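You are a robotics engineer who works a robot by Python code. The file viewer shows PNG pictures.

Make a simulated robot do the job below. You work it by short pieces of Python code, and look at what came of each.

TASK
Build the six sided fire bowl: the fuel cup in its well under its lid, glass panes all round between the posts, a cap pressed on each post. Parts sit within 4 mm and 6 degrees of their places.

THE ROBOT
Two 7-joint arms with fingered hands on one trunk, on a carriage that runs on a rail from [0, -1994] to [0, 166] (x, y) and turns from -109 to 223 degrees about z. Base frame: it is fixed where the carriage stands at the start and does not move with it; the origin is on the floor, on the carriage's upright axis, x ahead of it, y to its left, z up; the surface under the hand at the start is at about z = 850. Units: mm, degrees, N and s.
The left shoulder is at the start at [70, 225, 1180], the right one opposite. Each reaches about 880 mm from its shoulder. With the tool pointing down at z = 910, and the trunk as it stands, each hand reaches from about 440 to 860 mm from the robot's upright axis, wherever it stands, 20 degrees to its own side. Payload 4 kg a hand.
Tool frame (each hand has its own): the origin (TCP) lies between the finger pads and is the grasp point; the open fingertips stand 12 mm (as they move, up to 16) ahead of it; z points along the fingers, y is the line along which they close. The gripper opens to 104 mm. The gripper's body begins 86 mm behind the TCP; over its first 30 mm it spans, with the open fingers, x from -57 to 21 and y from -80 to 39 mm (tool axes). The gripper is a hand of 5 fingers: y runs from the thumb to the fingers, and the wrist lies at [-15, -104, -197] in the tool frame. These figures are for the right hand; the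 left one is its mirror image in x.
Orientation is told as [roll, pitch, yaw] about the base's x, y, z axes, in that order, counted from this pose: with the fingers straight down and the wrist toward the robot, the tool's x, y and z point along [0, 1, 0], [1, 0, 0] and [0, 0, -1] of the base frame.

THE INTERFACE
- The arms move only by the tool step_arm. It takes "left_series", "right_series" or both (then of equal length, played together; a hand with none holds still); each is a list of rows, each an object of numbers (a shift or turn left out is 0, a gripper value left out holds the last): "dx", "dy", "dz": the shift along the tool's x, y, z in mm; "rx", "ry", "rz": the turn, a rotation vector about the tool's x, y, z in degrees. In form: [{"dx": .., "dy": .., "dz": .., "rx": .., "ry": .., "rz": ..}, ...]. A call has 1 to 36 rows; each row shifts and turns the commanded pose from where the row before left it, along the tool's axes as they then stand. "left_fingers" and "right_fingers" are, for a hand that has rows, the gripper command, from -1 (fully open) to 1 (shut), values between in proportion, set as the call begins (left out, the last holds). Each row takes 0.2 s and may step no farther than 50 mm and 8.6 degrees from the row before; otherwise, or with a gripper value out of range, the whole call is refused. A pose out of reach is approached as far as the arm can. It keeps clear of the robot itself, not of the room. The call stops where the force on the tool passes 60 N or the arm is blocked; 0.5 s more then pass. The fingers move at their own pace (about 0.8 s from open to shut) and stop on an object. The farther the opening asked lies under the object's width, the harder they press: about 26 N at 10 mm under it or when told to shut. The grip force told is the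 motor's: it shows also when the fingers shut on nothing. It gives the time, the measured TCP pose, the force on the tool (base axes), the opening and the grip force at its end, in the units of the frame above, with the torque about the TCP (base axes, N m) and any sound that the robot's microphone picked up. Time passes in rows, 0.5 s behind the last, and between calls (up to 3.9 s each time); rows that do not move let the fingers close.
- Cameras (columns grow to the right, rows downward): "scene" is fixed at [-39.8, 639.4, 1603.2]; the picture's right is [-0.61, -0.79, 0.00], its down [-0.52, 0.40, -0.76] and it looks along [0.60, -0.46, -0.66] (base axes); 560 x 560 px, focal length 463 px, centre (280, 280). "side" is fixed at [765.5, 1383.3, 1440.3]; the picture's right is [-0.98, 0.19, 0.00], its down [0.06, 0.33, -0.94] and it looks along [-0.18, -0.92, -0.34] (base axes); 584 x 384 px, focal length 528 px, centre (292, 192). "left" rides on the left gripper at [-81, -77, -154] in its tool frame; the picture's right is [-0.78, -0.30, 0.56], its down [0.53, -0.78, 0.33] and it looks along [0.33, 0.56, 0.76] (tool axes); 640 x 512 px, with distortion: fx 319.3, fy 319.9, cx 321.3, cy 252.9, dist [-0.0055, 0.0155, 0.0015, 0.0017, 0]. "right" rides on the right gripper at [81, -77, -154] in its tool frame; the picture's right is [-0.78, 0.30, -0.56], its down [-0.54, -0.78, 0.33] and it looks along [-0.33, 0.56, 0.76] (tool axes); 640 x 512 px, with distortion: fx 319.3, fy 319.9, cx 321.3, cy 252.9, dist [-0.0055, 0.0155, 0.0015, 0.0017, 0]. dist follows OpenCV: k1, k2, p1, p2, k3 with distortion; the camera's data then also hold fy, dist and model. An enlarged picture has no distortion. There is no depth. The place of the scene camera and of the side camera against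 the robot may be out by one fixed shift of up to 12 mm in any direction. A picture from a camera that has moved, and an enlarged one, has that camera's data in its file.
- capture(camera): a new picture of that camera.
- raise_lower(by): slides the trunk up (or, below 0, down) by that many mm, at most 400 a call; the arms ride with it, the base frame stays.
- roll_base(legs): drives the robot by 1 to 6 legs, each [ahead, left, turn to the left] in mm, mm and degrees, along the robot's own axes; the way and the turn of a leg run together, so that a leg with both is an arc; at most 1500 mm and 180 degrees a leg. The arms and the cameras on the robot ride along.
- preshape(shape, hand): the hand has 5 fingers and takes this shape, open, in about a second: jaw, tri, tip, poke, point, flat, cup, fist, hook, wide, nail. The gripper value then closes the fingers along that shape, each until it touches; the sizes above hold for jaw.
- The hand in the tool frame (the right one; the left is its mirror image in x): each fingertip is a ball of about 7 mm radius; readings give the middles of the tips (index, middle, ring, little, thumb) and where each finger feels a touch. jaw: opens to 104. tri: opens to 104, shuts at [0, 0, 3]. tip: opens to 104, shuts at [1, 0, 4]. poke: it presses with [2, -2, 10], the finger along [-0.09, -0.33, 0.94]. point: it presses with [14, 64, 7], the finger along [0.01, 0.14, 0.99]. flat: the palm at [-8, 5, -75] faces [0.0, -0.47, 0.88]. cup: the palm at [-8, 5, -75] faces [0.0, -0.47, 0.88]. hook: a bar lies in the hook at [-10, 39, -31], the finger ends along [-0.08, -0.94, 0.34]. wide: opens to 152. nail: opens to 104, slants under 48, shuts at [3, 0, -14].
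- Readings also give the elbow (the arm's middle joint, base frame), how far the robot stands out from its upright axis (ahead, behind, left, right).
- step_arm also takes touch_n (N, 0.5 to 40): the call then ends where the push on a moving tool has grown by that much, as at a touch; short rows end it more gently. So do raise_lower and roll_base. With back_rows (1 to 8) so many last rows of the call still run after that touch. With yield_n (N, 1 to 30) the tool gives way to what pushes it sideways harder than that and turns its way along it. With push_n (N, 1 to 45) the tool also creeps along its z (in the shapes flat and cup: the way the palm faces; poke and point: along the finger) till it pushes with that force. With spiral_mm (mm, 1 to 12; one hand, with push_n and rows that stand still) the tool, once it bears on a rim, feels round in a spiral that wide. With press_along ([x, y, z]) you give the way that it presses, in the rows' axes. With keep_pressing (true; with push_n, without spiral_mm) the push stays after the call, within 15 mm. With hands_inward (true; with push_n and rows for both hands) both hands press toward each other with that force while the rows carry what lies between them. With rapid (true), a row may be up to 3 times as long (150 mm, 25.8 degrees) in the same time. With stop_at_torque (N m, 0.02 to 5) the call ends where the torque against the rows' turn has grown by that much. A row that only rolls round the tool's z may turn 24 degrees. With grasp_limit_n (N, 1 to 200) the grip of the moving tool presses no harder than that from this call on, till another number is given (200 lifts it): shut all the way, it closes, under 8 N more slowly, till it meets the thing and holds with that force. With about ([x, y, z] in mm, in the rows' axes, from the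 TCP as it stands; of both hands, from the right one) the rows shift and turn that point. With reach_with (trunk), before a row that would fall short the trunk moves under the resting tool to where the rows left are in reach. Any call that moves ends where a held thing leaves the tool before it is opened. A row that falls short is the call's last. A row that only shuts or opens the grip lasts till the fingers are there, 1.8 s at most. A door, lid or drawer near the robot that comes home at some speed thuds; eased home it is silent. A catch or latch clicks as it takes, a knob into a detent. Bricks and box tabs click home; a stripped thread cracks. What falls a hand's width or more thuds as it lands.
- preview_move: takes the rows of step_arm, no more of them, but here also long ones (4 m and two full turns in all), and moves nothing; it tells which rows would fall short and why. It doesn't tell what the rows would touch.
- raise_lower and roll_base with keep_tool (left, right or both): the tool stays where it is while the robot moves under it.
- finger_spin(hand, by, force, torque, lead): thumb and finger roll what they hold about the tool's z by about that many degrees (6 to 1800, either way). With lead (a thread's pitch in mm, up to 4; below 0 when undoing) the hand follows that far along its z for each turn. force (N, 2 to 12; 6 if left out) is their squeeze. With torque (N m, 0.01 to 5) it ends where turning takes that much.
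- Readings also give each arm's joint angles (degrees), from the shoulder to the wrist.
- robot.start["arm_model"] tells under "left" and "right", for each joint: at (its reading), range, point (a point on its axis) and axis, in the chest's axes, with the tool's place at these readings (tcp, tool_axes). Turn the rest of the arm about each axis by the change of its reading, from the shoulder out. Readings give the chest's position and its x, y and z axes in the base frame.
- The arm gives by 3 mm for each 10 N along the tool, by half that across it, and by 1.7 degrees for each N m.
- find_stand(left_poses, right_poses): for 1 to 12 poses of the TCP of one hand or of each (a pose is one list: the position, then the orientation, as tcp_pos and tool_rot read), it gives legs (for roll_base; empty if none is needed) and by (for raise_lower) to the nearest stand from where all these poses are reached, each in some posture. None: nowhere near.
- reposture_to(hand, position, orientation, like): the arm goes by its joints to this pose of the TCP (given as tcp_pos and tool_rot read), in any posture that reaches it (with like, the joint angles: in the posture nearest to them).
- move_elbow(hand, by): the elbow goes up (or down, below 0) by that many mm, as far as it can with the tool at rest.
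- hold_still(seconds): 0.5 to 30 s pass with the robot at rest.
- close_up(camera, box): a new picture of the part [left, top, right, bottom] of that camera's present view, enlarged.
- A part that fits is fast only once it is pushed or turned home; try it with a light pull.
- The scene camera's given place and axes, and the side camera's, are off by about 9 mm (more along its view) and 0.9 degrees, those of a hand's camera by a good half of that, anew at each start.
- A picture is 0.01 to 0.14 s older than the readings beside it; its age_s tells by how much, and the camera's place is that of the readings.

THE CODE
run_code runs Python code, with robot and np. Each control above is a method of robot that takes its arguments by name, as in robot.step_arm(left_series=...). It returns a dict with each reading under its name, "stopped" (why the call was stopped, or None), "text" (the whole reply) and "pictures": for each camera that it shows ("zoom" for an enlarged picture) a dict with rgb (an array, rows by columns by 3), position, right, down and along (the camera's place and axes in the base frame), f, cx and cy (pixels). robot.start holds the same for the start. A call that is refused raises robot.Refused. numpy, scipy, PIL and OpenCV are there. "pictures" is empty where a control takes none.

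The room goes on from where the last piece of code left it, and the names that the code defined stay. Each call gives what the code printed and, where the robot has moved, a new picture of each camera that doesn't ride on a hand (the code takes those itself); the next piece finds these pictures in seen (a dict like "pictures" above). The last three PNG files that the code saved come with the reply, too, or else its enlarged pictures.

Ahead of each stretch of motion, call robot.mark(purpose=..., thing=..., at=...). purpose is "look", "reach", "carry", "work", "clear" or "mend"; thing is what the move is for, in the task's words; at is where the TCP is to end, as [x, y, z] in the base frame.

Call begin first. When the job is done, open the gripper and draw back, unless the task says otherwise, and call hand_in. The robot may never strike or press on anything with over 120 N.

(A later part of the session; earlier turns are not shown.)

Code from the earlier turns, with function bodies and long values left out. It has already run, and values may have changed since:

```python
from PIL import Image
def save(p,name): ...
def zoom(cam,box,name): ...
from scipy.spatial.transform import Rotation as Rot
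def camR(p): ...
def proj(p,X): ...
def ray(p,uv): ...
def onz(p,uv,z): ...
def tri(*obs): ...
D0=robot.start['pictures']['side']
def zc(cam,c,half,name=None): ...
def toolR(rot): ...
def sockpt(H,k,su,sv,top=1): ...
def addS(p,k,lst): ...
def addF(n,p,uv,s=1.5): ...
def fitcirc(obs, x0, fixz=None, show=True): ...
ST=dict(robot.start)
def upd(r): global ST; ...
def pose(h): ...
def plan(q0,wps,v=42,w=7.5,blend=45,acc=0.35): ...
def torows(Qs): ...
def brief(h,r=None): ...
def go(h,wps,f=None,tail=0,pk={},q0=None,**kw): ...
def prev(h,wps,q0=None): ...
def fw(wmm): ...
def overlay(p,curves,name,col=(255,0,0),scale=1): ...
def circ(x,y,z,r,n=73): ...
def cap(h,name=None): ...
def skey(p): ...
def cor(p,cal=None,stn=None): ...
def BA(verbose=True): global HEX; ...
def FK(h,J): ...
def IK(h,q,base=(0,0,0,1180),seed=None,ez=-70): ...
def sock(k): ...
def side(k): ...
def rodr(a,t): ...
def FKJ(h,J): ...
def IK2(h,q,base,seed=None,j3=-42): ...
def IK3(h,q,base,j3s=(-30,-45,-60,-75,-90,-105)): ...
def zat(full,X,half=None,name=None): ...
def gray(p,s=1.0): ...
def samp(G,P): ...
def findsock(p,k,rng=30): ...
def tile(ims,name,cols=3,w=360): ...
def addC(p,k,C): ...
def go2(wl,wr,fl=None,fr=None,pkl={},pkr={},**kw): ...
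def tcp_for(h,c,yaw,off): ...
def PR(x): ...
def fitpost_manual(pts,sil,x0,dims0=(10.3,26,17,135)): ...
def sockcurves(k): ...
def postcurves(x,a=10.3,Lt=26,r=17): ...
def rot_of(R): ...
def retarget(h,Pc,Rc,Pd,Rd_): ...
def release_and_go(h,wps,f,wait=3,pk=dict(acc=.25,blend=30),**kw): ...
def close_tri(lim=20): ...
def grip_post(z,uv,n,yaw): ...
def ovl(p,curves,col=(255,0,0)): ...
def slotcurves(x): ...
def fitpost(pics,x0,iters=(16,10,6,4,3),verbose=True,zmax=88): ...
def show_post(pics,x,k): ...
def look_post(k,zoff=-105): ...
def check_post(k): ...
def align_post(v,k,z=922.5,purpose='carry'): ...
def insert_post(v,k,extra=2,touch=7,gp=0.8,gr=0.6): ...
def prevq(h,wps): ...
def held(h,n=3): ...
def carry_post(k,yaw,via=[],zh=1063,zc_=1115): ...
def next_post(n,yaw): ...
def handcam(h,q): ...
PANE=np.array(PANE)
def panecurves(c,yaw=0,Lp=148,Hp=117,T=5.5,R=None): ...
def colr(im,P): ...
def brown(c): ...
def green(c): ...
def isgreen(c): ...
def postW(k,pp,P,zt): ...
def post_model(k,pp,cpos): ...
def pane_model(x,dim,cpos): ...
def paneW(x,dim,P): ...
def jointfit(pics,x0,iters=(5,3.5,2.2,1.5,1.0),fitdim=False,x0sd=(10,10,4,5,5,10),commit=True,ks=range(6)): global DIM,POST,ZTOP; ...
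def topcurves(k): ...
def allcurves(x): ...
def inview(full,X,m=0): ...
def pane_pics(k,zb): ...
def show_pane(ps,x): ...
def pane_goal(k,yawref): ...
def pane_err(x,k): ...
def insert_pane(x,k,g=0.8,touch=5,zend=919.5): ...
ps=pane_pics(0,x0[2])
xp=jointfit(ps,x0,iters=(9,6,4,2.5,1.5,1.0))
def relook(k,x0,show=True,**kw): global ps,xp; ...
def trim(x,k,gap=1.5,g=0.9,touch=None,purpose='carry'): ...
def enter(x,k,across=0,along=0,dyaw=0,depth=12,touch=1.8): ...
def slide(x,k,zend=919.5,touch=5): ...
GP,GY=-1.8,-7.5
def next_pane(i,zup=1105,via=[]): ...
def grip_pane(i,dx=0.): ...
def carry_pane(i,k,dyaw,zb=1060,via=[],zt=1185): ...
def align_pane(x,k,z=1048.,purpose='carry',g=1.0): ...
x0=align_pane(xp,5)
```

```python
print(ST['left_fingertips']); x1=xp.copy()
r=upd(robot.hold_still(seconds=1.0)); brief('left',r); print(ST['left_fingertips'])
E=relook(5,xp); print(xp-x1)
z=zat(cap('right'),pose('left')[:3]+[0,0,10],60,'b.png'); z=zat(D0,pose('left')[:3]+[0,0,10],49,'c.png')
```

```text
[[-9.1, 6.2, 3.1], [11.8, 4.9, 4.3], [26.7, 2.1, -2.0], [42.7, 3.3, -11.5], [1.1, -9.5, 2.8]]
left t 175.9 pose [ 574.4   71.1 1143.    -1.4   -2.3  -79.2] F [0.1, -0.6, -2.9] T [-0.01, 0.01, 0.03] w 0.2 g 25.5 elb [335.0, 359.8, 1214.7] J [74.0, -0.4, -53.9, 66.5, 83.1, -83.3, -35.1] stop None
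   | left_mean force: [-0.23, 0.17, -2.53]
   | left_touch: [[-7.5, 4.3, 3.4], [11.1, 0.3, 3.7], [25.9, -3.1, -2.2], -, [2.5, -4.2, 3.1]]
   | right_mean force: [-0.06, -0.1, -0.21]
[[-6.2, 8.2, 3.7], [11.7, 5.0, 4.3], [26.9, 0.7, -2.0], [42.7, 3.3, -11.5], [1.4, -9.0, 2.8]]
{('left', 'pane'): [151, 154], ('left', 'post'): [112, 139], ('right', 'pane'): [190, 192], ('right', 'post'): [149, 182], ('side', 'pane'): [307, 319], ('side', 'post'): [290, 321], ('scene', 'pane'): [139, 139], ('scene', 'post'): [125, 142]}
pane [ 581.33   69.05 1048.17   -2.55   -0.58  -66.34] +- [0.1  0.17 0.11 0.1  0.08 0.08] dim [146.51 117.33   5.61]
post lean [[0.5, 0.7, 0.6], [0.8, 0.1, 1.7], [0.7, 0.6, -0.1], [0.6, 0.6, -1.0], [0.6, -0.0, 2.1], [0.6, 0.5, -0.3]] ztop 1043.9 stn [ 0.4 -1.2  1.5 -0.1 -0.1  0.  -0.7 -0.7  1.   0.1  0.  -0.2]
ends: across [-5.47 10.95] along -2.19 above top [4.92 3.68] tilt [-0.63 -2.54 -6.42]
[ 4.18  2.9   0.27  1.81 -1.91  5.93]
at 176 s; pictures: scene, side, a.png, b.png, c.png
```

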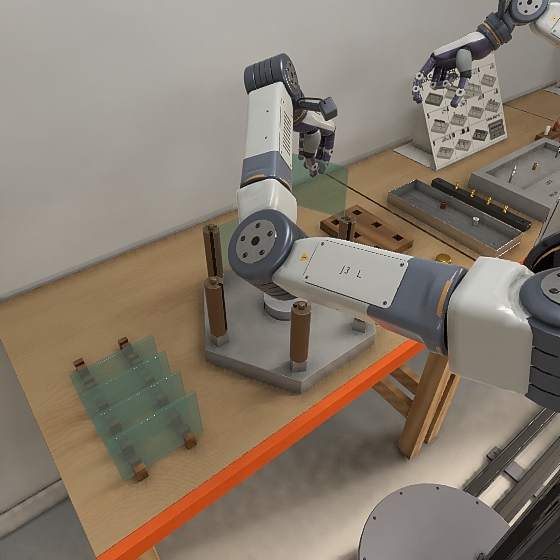

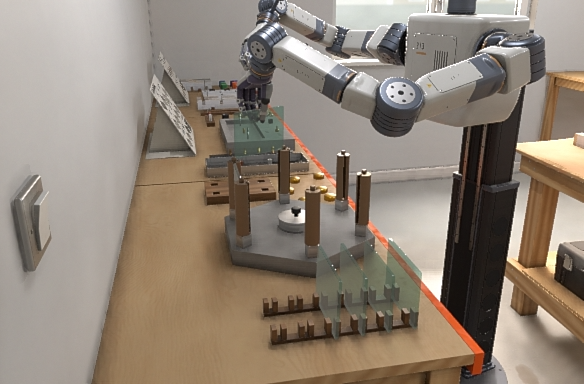

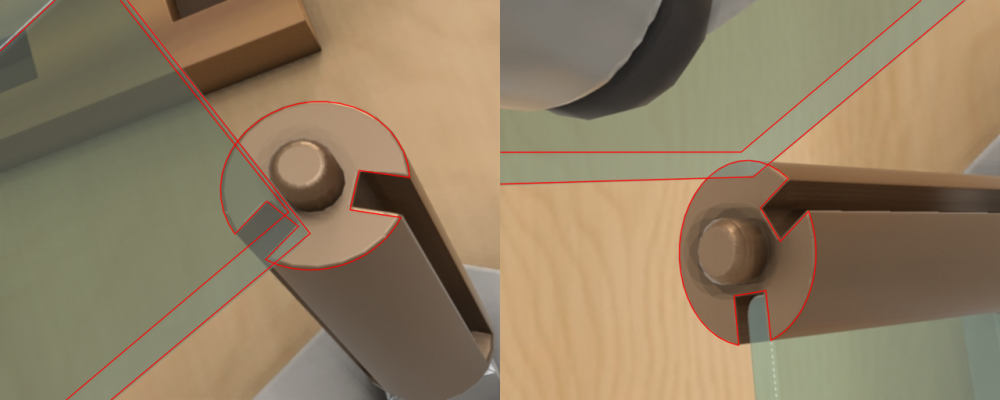

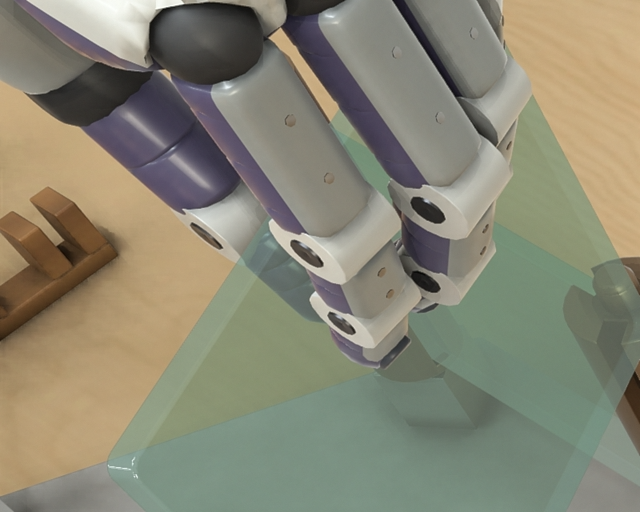

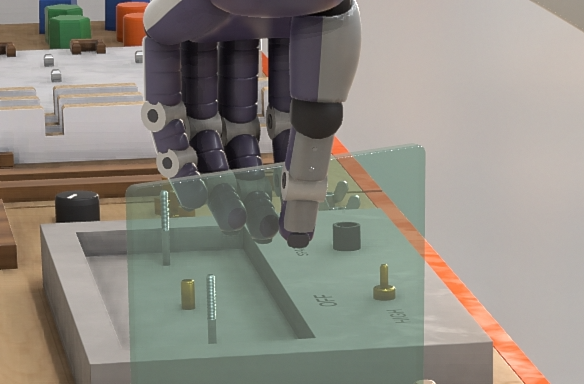

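```python
import io,contextlib
def quiet(f,*a,**k):
    with contextlib.redirect_stdout(io.StringIO()): return f(*a,**k)
def watch(k):
    E=quiet(relook,k,xp,show=False,iters=(7,4,2,1)); print('t',ST['t'],'g',ST['left_grasp_force'],'pane',xp,'across',E[:,0],'along',E[:,1].mean().round(1),'tips',[t[:2] for t in ST['left_fingertips']],[t is not None for t in ST['left_touch']])
r=upd(robot.step_arm(left_series=[{'dx':0}]*2,grasp_limit_n=20)); watch(5)
for i in range(2):
    r=upd(robot.hold_still(seconds=0.8)); watch(5)
```

```text
t 176.6 g 20.2 pane [ 578.95   67.47 1047.94   -3.48   -0.05  -67.9 ] across [-7.33 13.11] along -5.0 tips [[-7.6, 7.9], [11.7, 5.0], [26.9, 0.7], [42.7, 3.3], [-0.4, -9.2]] [True, True, True, False, True]
t 177.4 g 20.2 pane [ 578.9    67.29 1047.91   -3.63   -0.03  -68.17] across [-7.48 13.6 ] along -5.2 tips [[-7.6, 7.9], [11.7, 5.0], [26.9, 0.7], [42.7, 3.3], [-0.4, -9.2]] [True, True, True, False, True]
t 178.2 g 20.4 pane [ 578.89   67.34 1047.91   -3.64   -0.    -68.18] across [-7.59 13.57] along -5.2 tips [[-7.6, 7.9], [11.7, 5.0], [26.9, 0.7], [42.7, 3.3], [-0.4, -9.2]] [True, True, True, False, True]
at 178 s; pictures: scene, side, 517_zoom.png, 518_zoom.png, 519_zoom.png
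```

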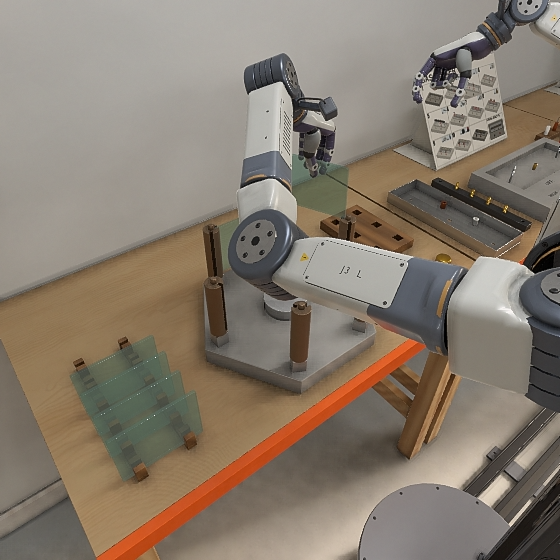

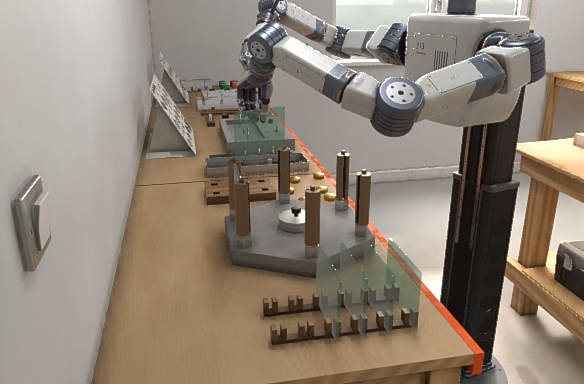

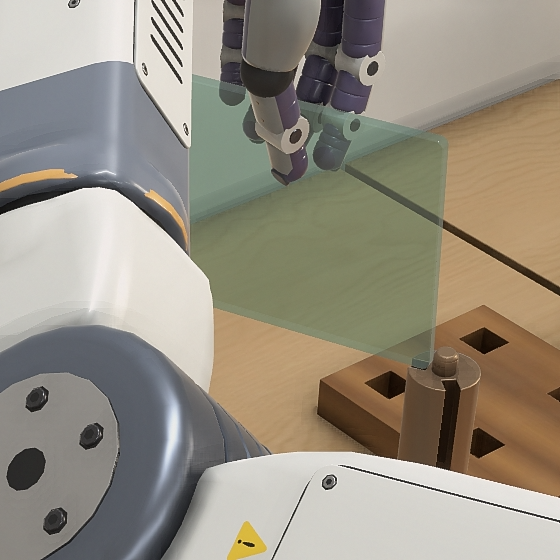

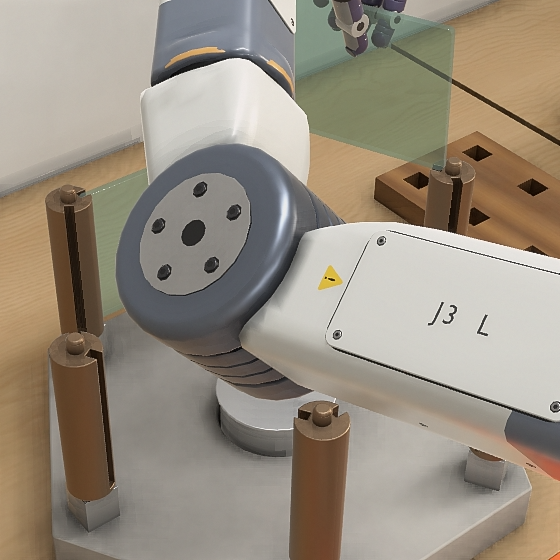

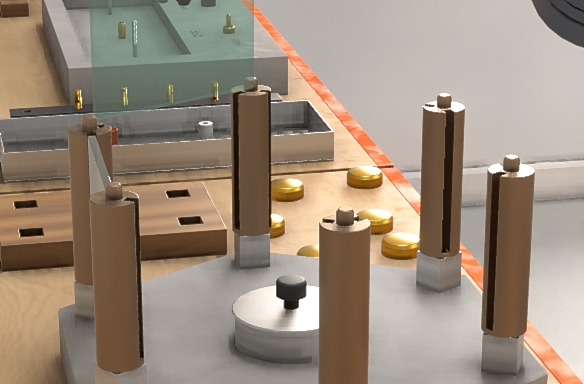

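```python
c,yaw=pane_goal(5,xp[5]); R=PR(xp); Rg=rodr([0,0,1],np.radians(yaw)); q=pose('left')
a=retarget('left',xp[:3],R,np.r_[c,1051],Rg); b=a.copy(); b[2]-=3
m=retarget('left',xp[:3],R,xp[:3]+Rg@[-0.5,4.5,2.5],Rot.from_rotvec(0.25*Rot.from_matrix(Rg@R.T).as_rotvec()).as_matrix()@R)
robot.mark(purpose='mend',thing='glass pane',at=[float(u) for u in b[:3]])
go('left',[[*m,3],[*a,3],[*b,2]],tail=1,pk=dict(blend=1.5,w=2.5,acc=.25))
E=relook(5,np.r_[c,1048,0,0,yaw]); print(ST['left_fingertips'])
```

```text
left t 180.5 pose [ 578.8   69.7 1144.2   -0.6    1.4  -71.2] F [-0.1, 0.7, -3.2] T [-0.03, 0.02, 0.01] w 0.2 g 19.6 elb [334.0, 360.8, 1221.0] J [75.2, -0.6, -56.1, 68.5, 77.9, -82.3, -25.2] stop None
   | left_touch: [[-6.9, 4.5, 4.4], [9.8, -0.6, 3.8], [26.0, -5.3, -3.0], -, [0.9, -4.1, 3.5]]
   | left joints allow a turn about the tool's z of: [50.0, -140.0]
{('left', 'pane'): [158, 161], ('left', 'post'): [84, 107], ('right', 'pane'): [163, 165], ('right', 'post'): [156, 197], ('side', 'pane'): [318, 324], ('side', 'post'): [286, 319], ('scene', 'pane'): [123, 125], ('scene', 'post'): [130, 140]}
pane [ 586.42   75.04 1048.24    1.41   -2.03  -54.74] +- [0.1  0.17 0.1  0.1  0.08 0.07] dim [146.52 117.33   5.61]
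post lean [[0.5, 0.7, 1.0], [0.9, 0.1, 2.0], [0.8, 0.6, -0.2], [0.6, 0.6, -1.2], [0.5, -0.1, 2.2], [0.6, 0.4, 0.1]] ztop 1043.9 stn [ 0.6 -1.8  1.4  0.  -0.1 -0.  -0.6 -0.5  0.7  0.2  0.  -0.2]
ends: across [ 6.7  -6.58] along 5.32 above top [1.18 7.49] tilt [2.47 0.09 5.2 ]
[[-6.2, 8.1, 4.4], [12.1, 3.6, 3.8], [26.8, -1.7, -2.8], [42.7, 3.3, -11.5], [-0.4, -9.2, 2.7]]
at 181 s; pictures: scene, side, a.png
```

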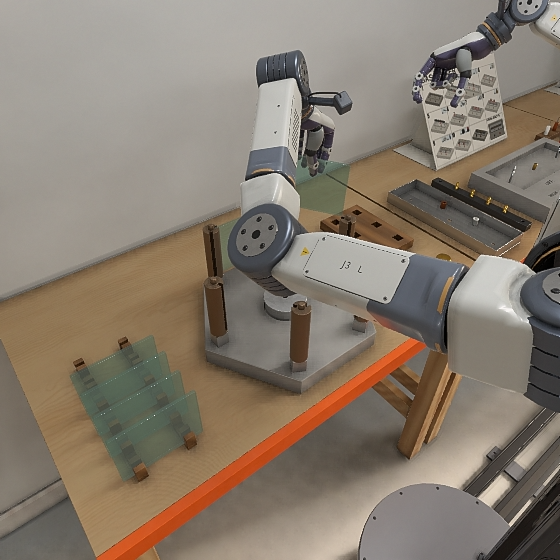

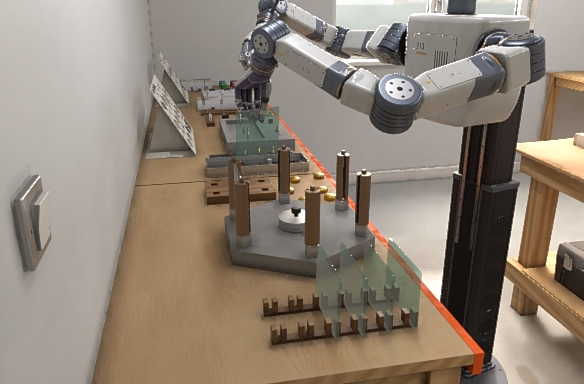

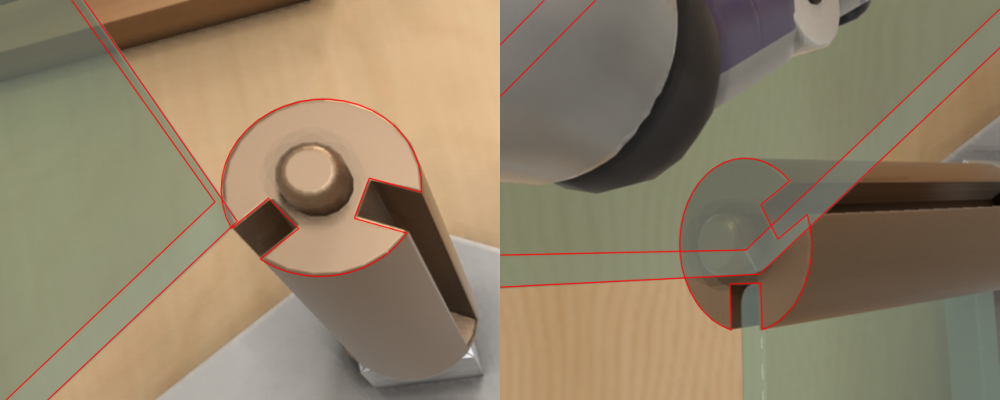

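```python
def square(k,z=1049.,tail=4,purpose='mend'):
    c,yaw=pane_goal(k,xp[5]); R=PR(xp); Rg=rodr([0,0,1],np.radians(yaw)); al=((c-xp[:2])@Rg[:2,1])
    a=retarget('left',xp[:3],R,np.r_[c,z+1.5],Rg); b=a.copy(); b[2]-=1.5
    m=retarget('left',xp[:3],R,xp[:3]+Rg@[0,0.8*al,max(0,z+1.5-xp[2])],Rot.from_rotvec(0.3*Rot.from_matrix(Rg@R.T).as_rotvec()).as_matrix()@R)
    robot.mark(purpose=purpose,thing='glass pane',at=[float(u) for u in b[:3]])
    go('left',[[*m,3],[*a,3],[*b,2]],tail=tail,pk=dict(blend=1,w=2,acc=.25))
    return relook(k,np.r_[c,z,0,0,yaw])
E=square(5); print(ST['left_fingertips'])
```

```text
left t 183.2 pose [ 576.4   71.2 1145.1   -3.     0.9  -76.4] F [0.1, -0.1, -2.2] T [-0.02, 0.0, 0.01] w 0.2 g 19.9 elb [333.6, 359.4, 1233.5] J [77.2, -0.8, -58.4, 64.0, 85.1, -82.4, -31.5] stop None
   | left_mean force: [0.02, 0.23, -2.25]
   | left_touch: [[-6.4, 4.3, 4.3], [9.9, 0.3, 3.9], [25.1, -5.0, -1.7], -, [1.6, -4.4, 3.3]]
   | right_mean force: [-0.28, -0.23, 0.08]
   | left joints allow a turn about the tool's z of: [40.0, -140.0]
{('left', 'pane'): [159, 163], ('left', 'post'): [86, 119], ('right', 'pane'): [169, 173], ('right', 'post'): [140, 179], ('side', 'pane'): [314, 322], ('side', 'post'): [289, 327], ('scene', 'pane'): [134, 134], ('scene', 'post'): [111, 122]}
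pane [ 576.89   71.   1048.98   -0.81    2.49  -59.47] +- [0.1  0.18 0.1  0.1  0.08 0.08] dim [146.52 117.33   5.61]
post lean [[0.4, 0.7, 1.3], [1.0, 0.1, 2.0], [0.8, 0.6, -0.2], [0.6, 0.6, -1.2], [0.5, -0.1, 2.2], [0.6, 0.5, 0.3]] ztop 1043.9 stn [ 1.2 -1.   0.9 -0.  -0.1  0.  -0.6 -0.5  1.   0.1  0.  -0.2]
ends: across [-0.5  -1.79] along -5.0 above top [8.39 1.86] tilt [-2.56  0.56  0.49]
[[-5.0, 8.3, 4.6], [10.5, 5.4, 4.8], [25.6, 0.7, -1.5], [42.7, 3.3, -11.5], [-0.4, -9.2, 2.7]]
at 183 s; pictures: scene, side, a.png
```

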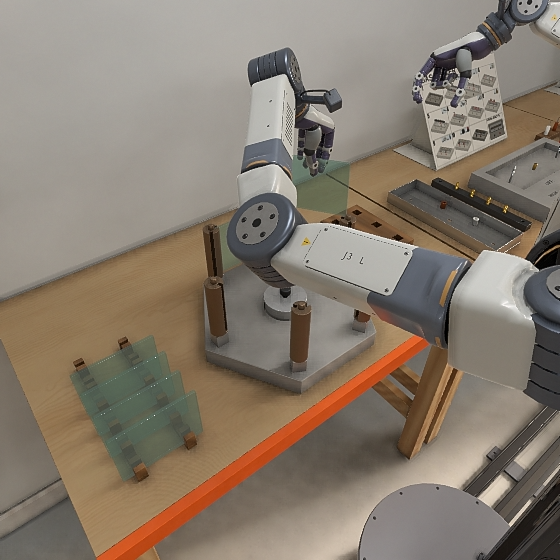

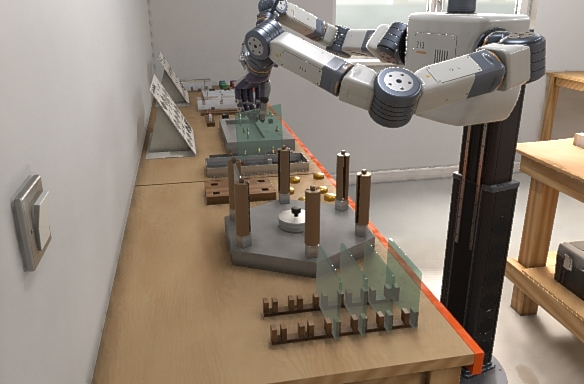

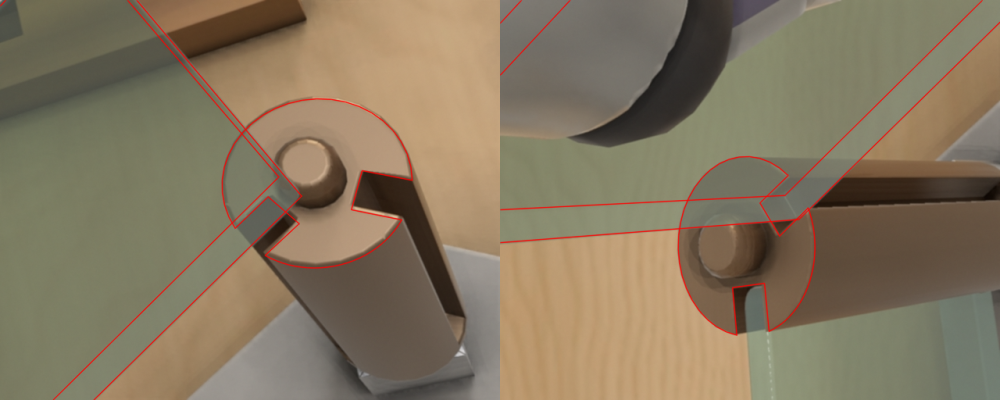

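```python
E=square(5,z=1057.,tail=3); print(ST['left_fingertips'])
```

```text
left t 185.3 pose [ 576.7   71.1 1153.3   -0.6    1.   -76.7] F [0.0, -0.3, -3.5] T [0.0, -0.01, -0.02] w 0.2 g 19.3 elb [333.9, 360.3, 1237.0] J [77.7, -0.3, -58.4, 65.9, 84.1, -82.1, -31.5] stop None
   | left_mean force: [-0.14, 0.0, -2.69]
   | left_touch: [[-6.1, 4.1, 4.1], [10.5, -0.1, 3.7], [25.3, -4.4, -2.4], -, [0.5, -3.6, 3.4]]
   | right_mean force: [0.11, -0.19, 0.21]
   | left joints allow a turn about the tool's z of: [40.0, -140.0]
{('left', 'pane'): [159, 162], ('left', 'post'): [108, 136], ('right', 'pane'): [182, 182], ('right', 'post'): [145, 187], ('side', 'pane'): [304, 307], ('side', 'post'): [286, 322], ('scene', 'pane'): [122, 122], ('scene', 'post'): [112, 122]}
pane [ 581.33   73.15 1056.74   -0.04    0.8   -62.04] +- [0.1  0.17 0.11 0.1  0.08 0.08] dim [146.51 117.33   5.61]
post lean [[0.5, 0.8, 1.4], [1.0, 0.1, 2.0], [0.7, 0.6, -0.2], [0.6, 0.7, -1.2], [0.5, -0.2, 2.1], [0.6, 0.4, 0.5]] ztop 1043.9 stn [-0.1 -1.2  0.8  0.1 -0.1 -0.  -0.5 -0.7  1.1  0.1  0.  -0.2]
ends: across [-3.56  1.93] along -0.12 above top [13.78 11.93] tilt [-0.72  0.35 -2.15]
[[-5.0, 8.3, 4.6], [10.5, 5.4, 4.8], [27.0, 1.2, -2.2], [42.7, 3.3, -11.5], [-0.4, -9.2, 2.7]]
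at 185 s; pictures: scene, side, a.png
```

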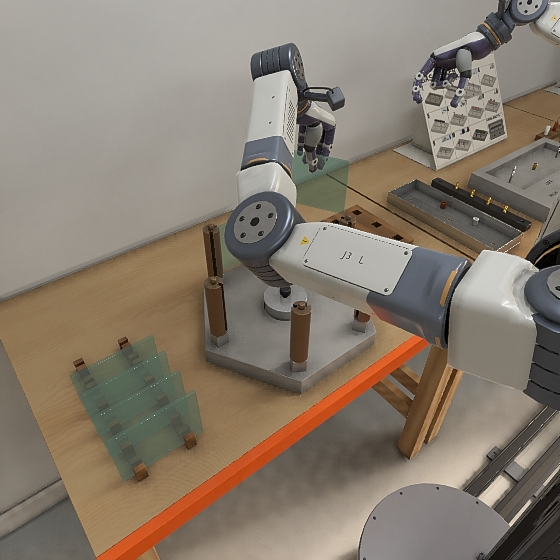

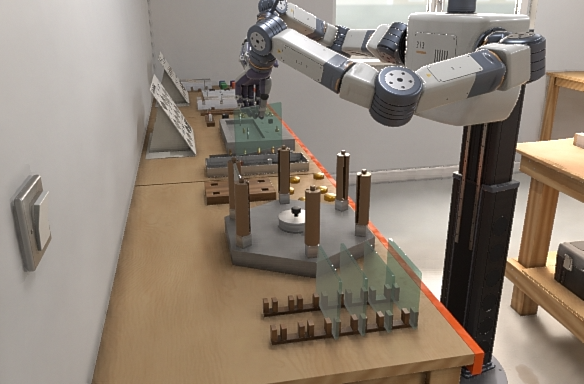

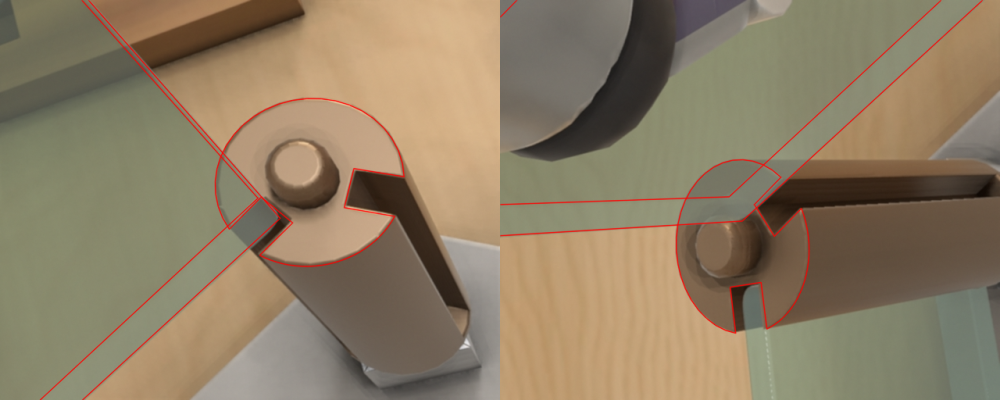

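```python
for i in range(3):
    r=upd(robot.hold_still(seconds=0.5)); watch(5)
Image.new('RGB',(8,8)).save('a.png')
```

```text
t 185.8 g 20.2 pane [ 581.29   73.27 1056.73   -0.04    0.79  -62.03] across [-3.69  1.79] along -0.1 tips [[-5.0, 8.3], [10.5, 5.4], [27.0, 1.2], [42.7, 3.3], [-0.4, -9.2]] [True, True, True, False, True]
t 186.3 g 20.3 pane [ 581.3    73.23 1056.74   -0.04    0.79  -62.03] across [-3.67  1.81] along -0.1 tips [[-5.0, 8.3], [10.5, 5.4], [27.0, 1.2], [42.7, 3.3], [-0.4, -9.2]] [True, True, True, False, True]
t 186.8 g 19.6 pane [ 581.3    73.21 1056.75   -0.05    0.79  -62.04] across [-3.62  1.84] along -0.1 tips [[-5.0, 8.3], [10.5, 5.4], [27.0, 1.2], [42.7, 3.3], [-0.4, -9.2]] [True, True, True, False, True]
at 187 s; pictures: scene, side, a.png
```

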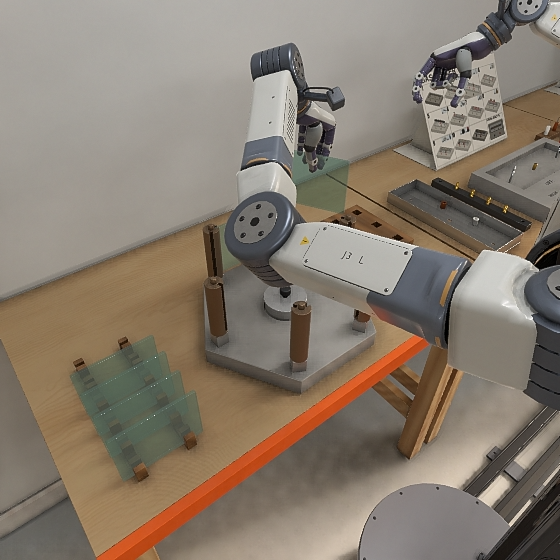

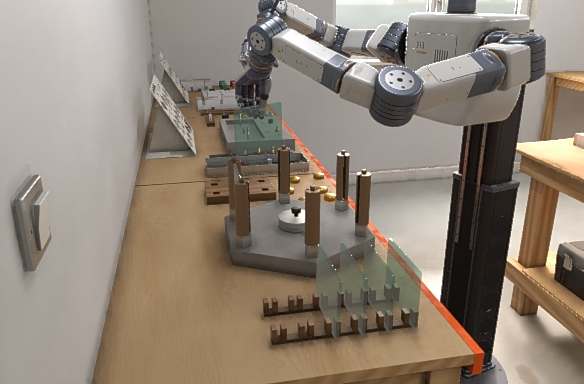

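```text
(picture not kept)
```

```python
def trim(x,k,gap=2.5,g=1.0,touch=None,purpose='carry'):
    c,yaw=pane_goal(k,x[5]); R=PR(x); Rd_=rodr([0,0,1],np.radians(g*(yaw-x[5])))@R
    E=quiet(pane_err,x,k); z=x[2]-E[:,2].min()+gap
    a=retarget('left',x[:3],R,np.r_[x[:2]+g*(c-x[:2]),z],Rd_); q=pose('left'); print('delta',a-q)
    robot.mark(purpose=purpose,thing='glass pane',at=[float(a[0]),float(a[1]),float(a[2]-z+923)])
    m=a.copy(); m[2]=max(a[2],q[2]-0.7); n=max(1,int(np.ceil(abs(a[2]-m[2])/2.2)))
    Qs=[q,(q+m)/2,m]+[m+(a-m)*(i+1)/n for i in range(n)]
    r=upd(robot.step_arm(left_series=torows(np.array(Qs)),**({'touch_n':touch} if touch else {}))); brief('left',r); return np.r_[c,x[2]+pose('left')[2]-q[2],x[3],x[4],yaw]
x0=trim(xp,5,gap=2.5); E=relook(5,x0)
```

```text
delta [ 0.65 -0.86 -9.48  0.    0.    2.14]
left t 188.3 pose [ 577.3   68.5 1143.9   -0.7    0.9  -74.6] F [-1.6, 0.0, -2.2] T [0.01, 0.0, -0.02] w 0.2 g 19.8 elb [335.2, 361.4, 1233.2] J [76.7, 0.0, -58.9, 66.8, 82.6, -80.8, -29.3] stop None
   | left_touch: [[-5.5, 4.1, 4.0], [10.7, 0.0, 4.5], [26.0, -4.1, -2.3], -, [0.9, -3.6, 2.8]]
   | left joints allow a turn about the tool's z of: [40.0, -140.0]
{('left', 'pane'): [155, 160], ('left', 'post'): [100, 123], ('right', 'pane'): [173, 176], ('right', 'post'): [144, 183], ('side', 'pane'): [317, 322], ('side', 'post'): [278, 324], ('scene', 'pane'): [130, 130], ('scene', 'post'): [117, 128]}
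pane [ 581.85   71.15 1048.36   -0.1     0.88  -59.98] +- [0.1  0.18 0.11 0.1  0.08 0.08] dim [146.51 117.33   5.61]
post lean [[0.4, 0.6, 1.5], [1.0, 0.1, 1.8], [0.8, 0.6, -0.3], [0.6, 0.6, -1.3], [0.5, -0.3, 2.1], [0.6, 0.3, 0.8]] ztop 1043.9 stn [ 0.5 -0.7  1.4  0.  -0.1  0.  -0.5 -0.7  0.9  0.1  0.  -0.2]
ends: across [1.   1.21] along -0.59 above top [5.54 3.47] tilt [-0.81  0.36 -0.09]
at 188 s; pictures: scene, side, a.png
```

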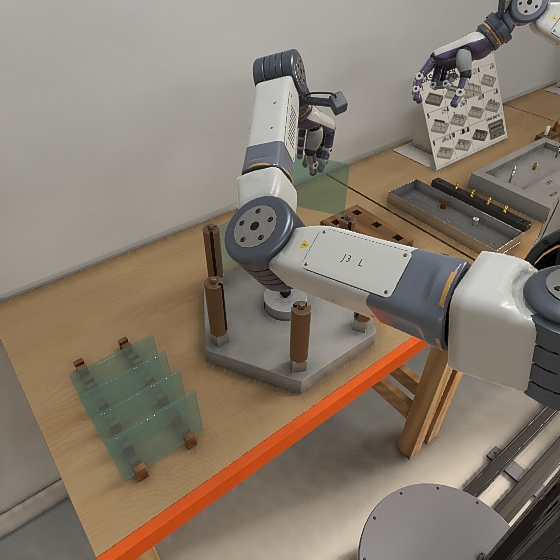

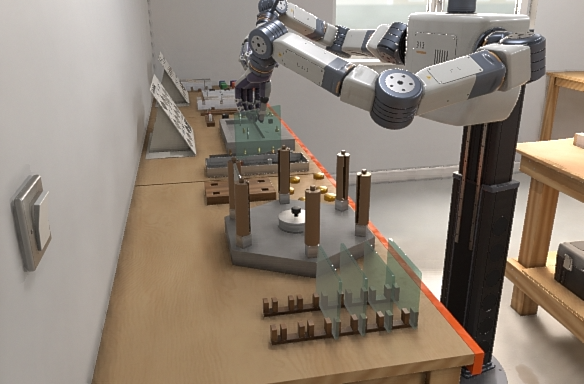

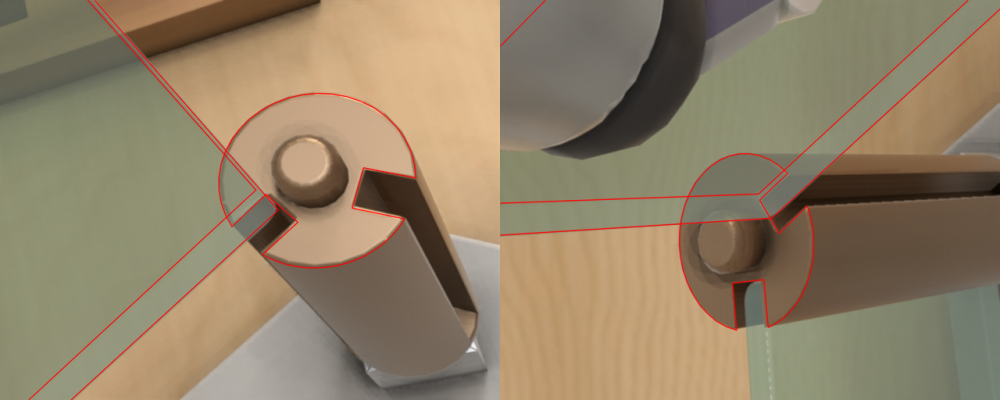

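```python
x0=enter(xp,5,across=-1.05,along=0.5,depth=6,touch=1.6); E=relook(5,x0)
```

```text
left t 190.9 pose [ 578.3   71.5 1136.5   -0.7    1.   -74.6] F [-0.2, -0.5, -2.2] T [0.0, 0.04, 0.05] w 0.2 g 19.9 elb [332.6, 365.3, 1226.8] J [75.9, 0.4, -59.1, 67.4, 82.3, -80.4, -29.4] stop stopped in row 10 (left hand): the force on the tool changed by as much as was asked; the commanded pose now lies on the row's line, as far along as the tool got
   | left_touch: [[-5.8, 3.9, 2.9], [10.5, -0.1, 5.1], [26.2, -2.9, -1.3], -, [1.4, -3.9, 2.8]]
   | left joints allow a turn about the tool's z of: [50.0, -140.0]
   | stopped in row 10 (left hand): the force on the tool changed by as much as was asked; the commanded pose now lies on the row's line, as far along as the tool got
{('left', 'pane'): [156, 158], ('left', 'post'): [99, 122], ('right', 'pane'): [174, 182], ('right', 'post'): [139, 172], ('side', 'pane'): [320, 331], ('side', 'post'): [285, 325], ('scene', 'pane'): [135, 135], ('scene', 'post'): [119, 129]}
pane [ 576.15   72.2  1040.66   -0.56    4.13  -62.5 ] +- [0.1  0.18 0.11 0.1  0.08 0.08] dim [146.52 117.33   5.61]
post lean [[0.5, 0.6, 1.5], [1.0, 0.0, 1.9], [0.8, 0.6, -0.3], [0.6, 0.6, -1.3], [0.5, -0.4, 2.2], [-0.9, 0.6, 0.5]] ztop 1043.9 stn [ 1.8 -0.1  0.6  0.1 -0.1 -0.  -0.6 -0.7  0.9  0.1 -0.  -0.2]
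ends: across [-4.92  0.6 ] along -4.44 above top [ 1.78 -8.23] tilt [-3.89  1.49 -2.21]
at 191 s; pictures: scene, side, a.png
```

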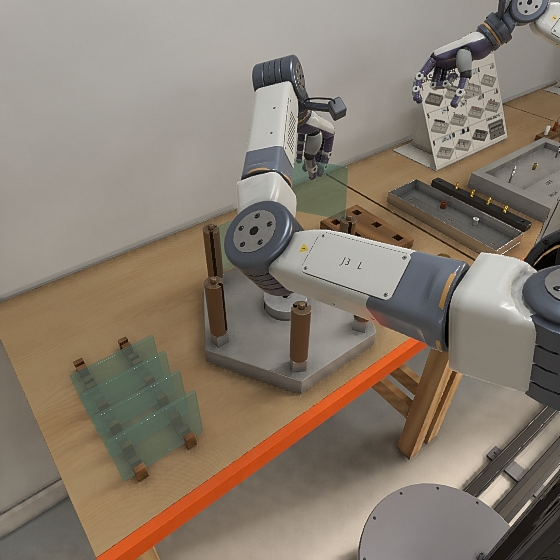

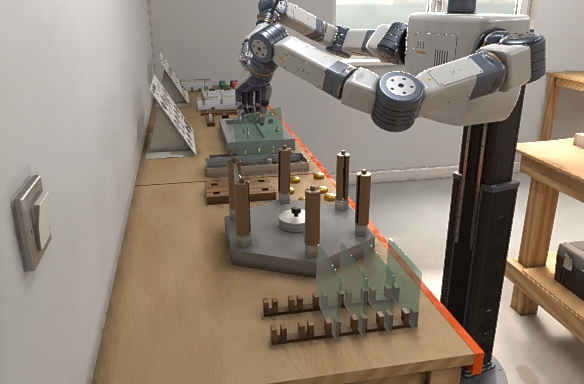

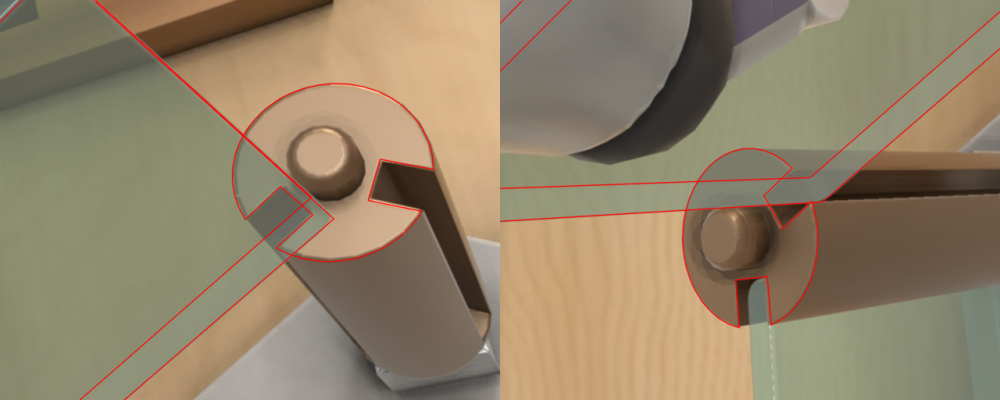

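```python
def nudge(x,k,across=0,along=0,dz=0,dyaw=0,tilt=(0,0),n=3,tail=1,touch=None,purpose='carry'):
    c,yaw=pane_goal(k,x[5]); Rg=rodr([0,0,1],np.radians(yaw)); q=pose('left'); R=PR(x)
    D=Rot.from_rotvec(Rg@[tilt[0],tilt[1],dyaw],degrees=True).as_matrix()
    a=retarget('left',x[:3],R,x[:3]+Rg@[across,along,dz],D@R)
    robot.mark(purpose=purpose,thing='glass pane',at=[float(u) for u in a[:3]])
    r=upd(robot.step_arm(left_series=torows(np.array([q+(a-q)*i/n for i in range(n+1)]))+[{'dx':0}]*tail,**({'touch_n':touch} if touch else {}))); brief('left',r)
    x=x.copy(); x[:3]+=Rg@[across,along,dz]; return x
x0=nudge(xp,5,across=1.5,along=3.0,dz=1.5,purpose='mend'); E=relook(5,x0)
```

```text
left t 191.7 pose [ 580.9   69.5 1138.5   -0.7    1.   -74.6] F [0.1, 0.2, -3.0] T [-0.01, 0.0, -0.01] w 0.2 g 20.2 elb [334.0, 363.5, 1226.8] J [76.2, 0.0, -59.0, 66.3, 82.3, -80.5, -29.9] stop None
   | left_touch: [[-6.3, 4.6, 3.7], [11.1, 0.2, 5.2], [25.9, -3.2, -0.4], -, [2.2, -4.2, 2.9]]
   | left joints allow a turn about the tool's z of: [40.0, -140.0]
{('left', 'pane'): [162, 163], ('left', 'post'): [101, 121], ('right', 'pane'): [170, 172], ('right', 'post'): [133, 173], ('side', 'pane'): [310, 321], ('side', 'post'): [279, 323], ('scene', 'pane'): [129, 131], ('scene', 'post'): [118, 129]}
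pane [ 579.22   73.7  1041.27    0.5     3.91  -62.22] +- [0.1  0.18 0.11 0.11 0.08 0.08] dim [146.52 117.33   5.61]
post lean [[0.6, 0.7, 1.5], [1.0, 0.1, 2.0], [0.8, 0.6, -0.3], [0.6, 0.7, -1.3], [0.5, -0.3, 2.1], [0.8, 0.4, 0.3]] ztop 1043.9 stn [ 0.8 -0.3 -0.3  0.1  0.  -0.  -0.8 -0.8  0.9  0.2 -0.  -0.2]
ends: across [-5.34  0.48] along -1.74 above top [ 1.46 -6.78] tilt [-3.18  2.33 -2.34]
at 192 s; pictures: scene, side, a.png
```

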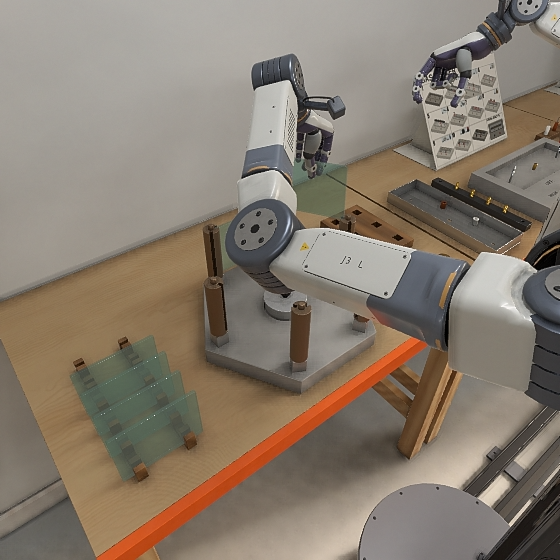

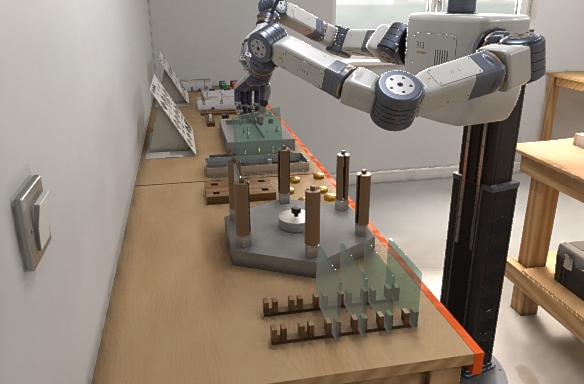

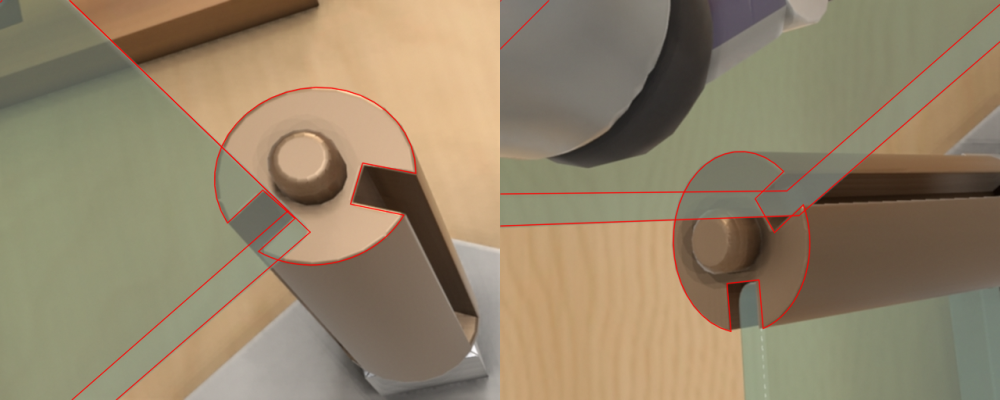

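```python
x0=nudge(xp,5,across=0,along=1.0,dz=2.2,n=2,tail=2,purpose='mend'); E=relook(5,x0)
```

```text
left t 192.6 pose [ 582.4   70.7 1137.9   -0.7    1.   -74.6] F [0.1, 0.1, -2.6] T [0.05, 0.01, 0.05] w 0.2 g 20.0 elb [334.6, 360.9, 1228.7] J [76.5, -0.2, -58.9, 65.7, 82.4, -80.6, -30.3] stop None
   | left_mean force: [-0.07, 0.23, -2.79]
   | left_touch: [[-5.8, 3.8, 2.9], [11.2, 0.2, 5.6], [24.7, -2.7, -1.4], -, [2.0, -4.3, 3.2]]
   | right_mean force: [-0.11, -0.05, 0.48]
   | left joints allow a turn about the tool's z of: [40.0, -140.0]
{('left', 'pane'): [161, 165], ('left', 'post'): [97, 121], ('right', 'pane'): [168, 171], ('right', 'post'): [142, 181], ('side', 'pane'): [302, 306], ('side', 'post'): [286, 328], ('scene', 'pane'): [129, 131], ('scene', 'post'): [113, 125]}
pane [ 581.86   74.41 1043.11    0.87    3.51  -61.99] +- [0.1  0.18 0.11 0.11 0.08 0.08] dim [146.51 117.33   5.61]
post lean [[0.6, 0.6, 1.4], [1.0, 0.1, 2.0], [0.7, 0.6, -0.3], [0.6, 0.7, -1.3], [0.5, -0.4, 2.1], [0.9, 0.3, 0.3]] ztop 1044.0 stn [ 0.4 -0.   0.5  0.1  0.   0.  -0.6 -0.7  0.9  0.1 -0.  -0.2]
ends: across [-4.49  0.81] along 0.88 above top [ 2.58 -4.29] tilt [-2.64  2.47 -2.13]
at 193 s; pictures: scene, side, a.png
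```

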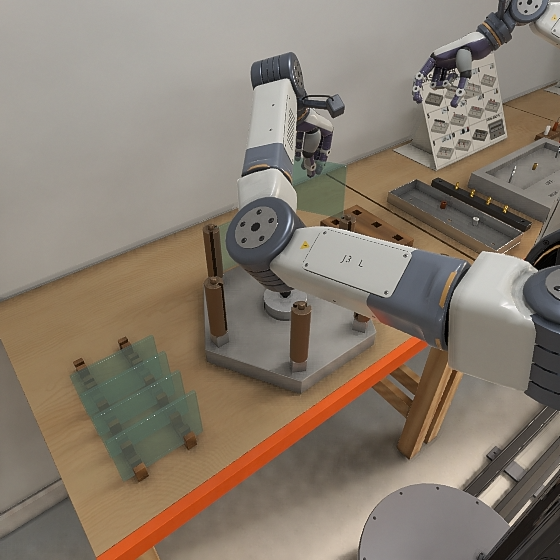

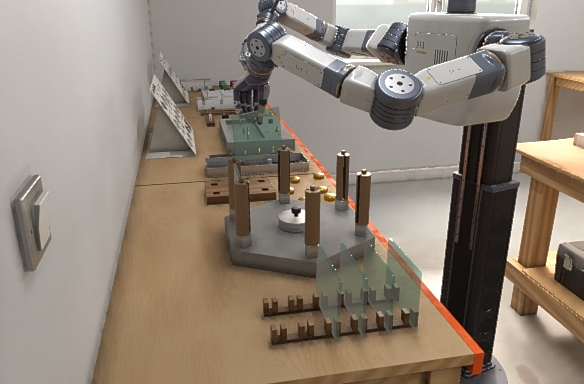

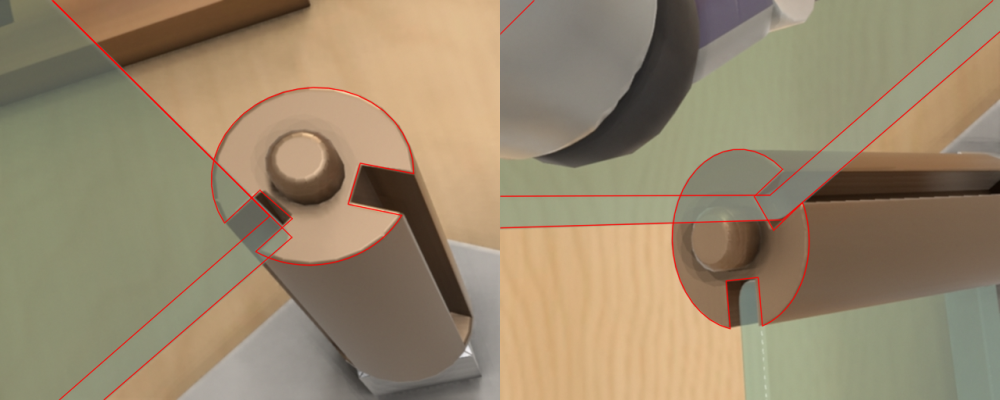

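```python
x0=nudge(xp,5,across=1.4,along=-0.6,dz=-0.3,dyaw=2.1,tilt=(0,-1.2),n=4,tail=1,purpose='mend'); E=relook(5,x0)
```

```text
left t 193.7 pose [ 581.3   71.4 1138.9   -0.4   -0.3  -72.7] F [-0.8, 0.3, -2.7] T [-0.01, 0.02, 0.01] w 0.2 g 20.2 elb [334.7, 369.7, 1225.6] J [75.6, 0.9, -58.5, 68.2, 81.4, -79.1, -27.9] stop None
   | left_touch: [[-6.4, 4.0, 2.8], [11.1, -0.4, 4.1], [25.2, -3.1, -1.2], -, [2.7, -3.7, 3.2]]
   | left joints allow a turn about the tool's z of: [50.0, -140.0]
{('left', 'pane'): [158, 161], ('left', 'post'): [91, 115], ('right', 'pane'): [169, 172], ('right', 'post'): [140, 181], ('side', 'pane'): [308, 318], ('side', 'post'): [285, 325], ('scene', 'pane'): [132, 133], ('scene', 'post'): [125, 137]}
pane [ 583.3    72.65 1043.69   -0.49    2.12  -60.67] +- [0.1  0.18 0.11 0.1  0.08 0.08] dim [146.51 117.33   5.61]
post lean [[0.9, 0.7, 1.4], [1.0, 0.1, 2.1], [0.7, 0.6, -0.3], [0.6, 0.7, -1.3], [0.5, -0.4, 2.1], [0.8, 0.3, 0.3]] ztop 1044.0 stn [ 0.9  0.1  0.5  0.1 -0.   0.  -0.5 -0.8  1.   0.1  0.  -0.2]
ends: across [-0.58  1.35] along 1.11 above top [ 2.39 -2.96] tilt [-2.09  0.62 -0.77]
at 194 s; pictures: scene, side, a.png
```

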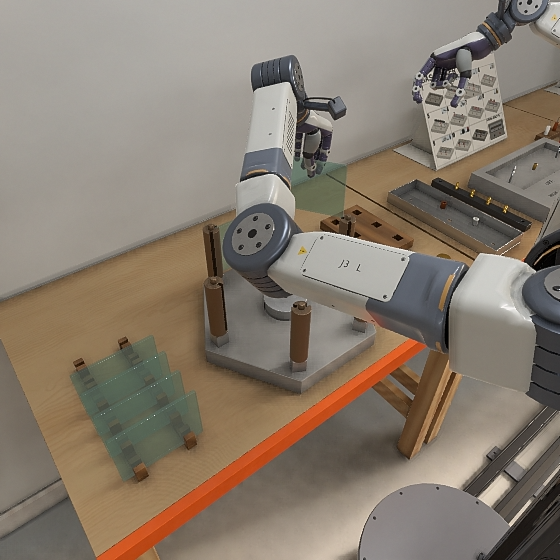

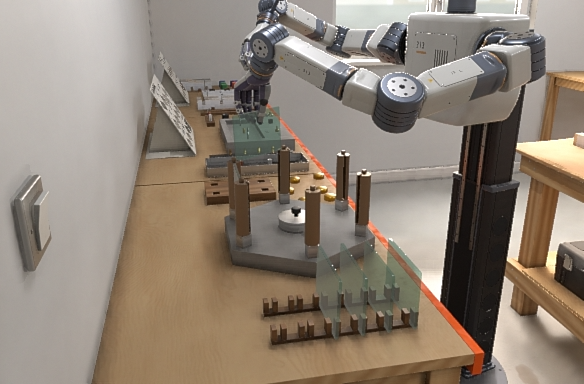

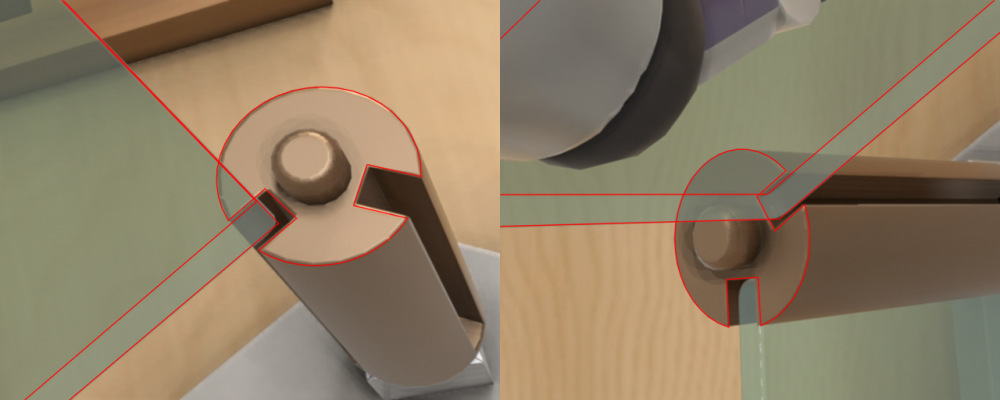

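```python
x0=enter(xp,5,depth=7,touch=1.8); E=relook(5,x0)
```

```text
left t 195.4 pose [ 580.2   72.3 1133.3   -0.4   -0.3  -72.7] F [-0.4, 0.2, -2.0] T [-0.01, 0.0, 0.01] w 0.2 g 20.0 elb [333.1, 369.2, 1221.8] J [74.9, 1.1, -58.8, 68.5, 81.1, -78.7, -28.0] stop None
   | left_touch: [[-6.7, 4.0, 2.6], [10.7, 0.5, 3.9], [24.6, -3.4, -2.7], -, [1.1, -4.0, 2.8]]
   | left joints allow a turn about the tool's z of: [50.0, -140.0]
{('left', 'pane'): [152, 159], ('left', 'post'): [91, 114], ('right', 'pane'): [167, 169], ('right', 'post'): [141, 180], ('side', 'pane'): [298, 315], ('side', 'post'): [280, 316], ('scene', 'pane'): [130, 132], ('scene', 'post'): [126, 136]}
pane [ 582.7    72.9  1037.54   -0.61    2.    -60.57] +- [0.1  0.18 0.11 0.11 0.08 0.08] dim [146.52 117.33   5.61]
post lean [[0.9, 0.6, 1.2], [1.0, 0.1, 2.1], [0.7, 0.6, -0.4], [0.6, 0.7, -1.2], [0.6, -0.4, 2.2], [0.9, 0.3, 0.6]] ztop 1043.9 stn [ 0.8 -0.4  1.   0.1 -0.1 -0.  -0.4 -0.8  0.9  0.1  0.  -0.2]
ends: across [-1.02  0.62] along 0.74 above top [-3.76 -8.98] tilt [-2.04  0.46 -0.65]
at 195 s; pictures: scene, side, a.png
```

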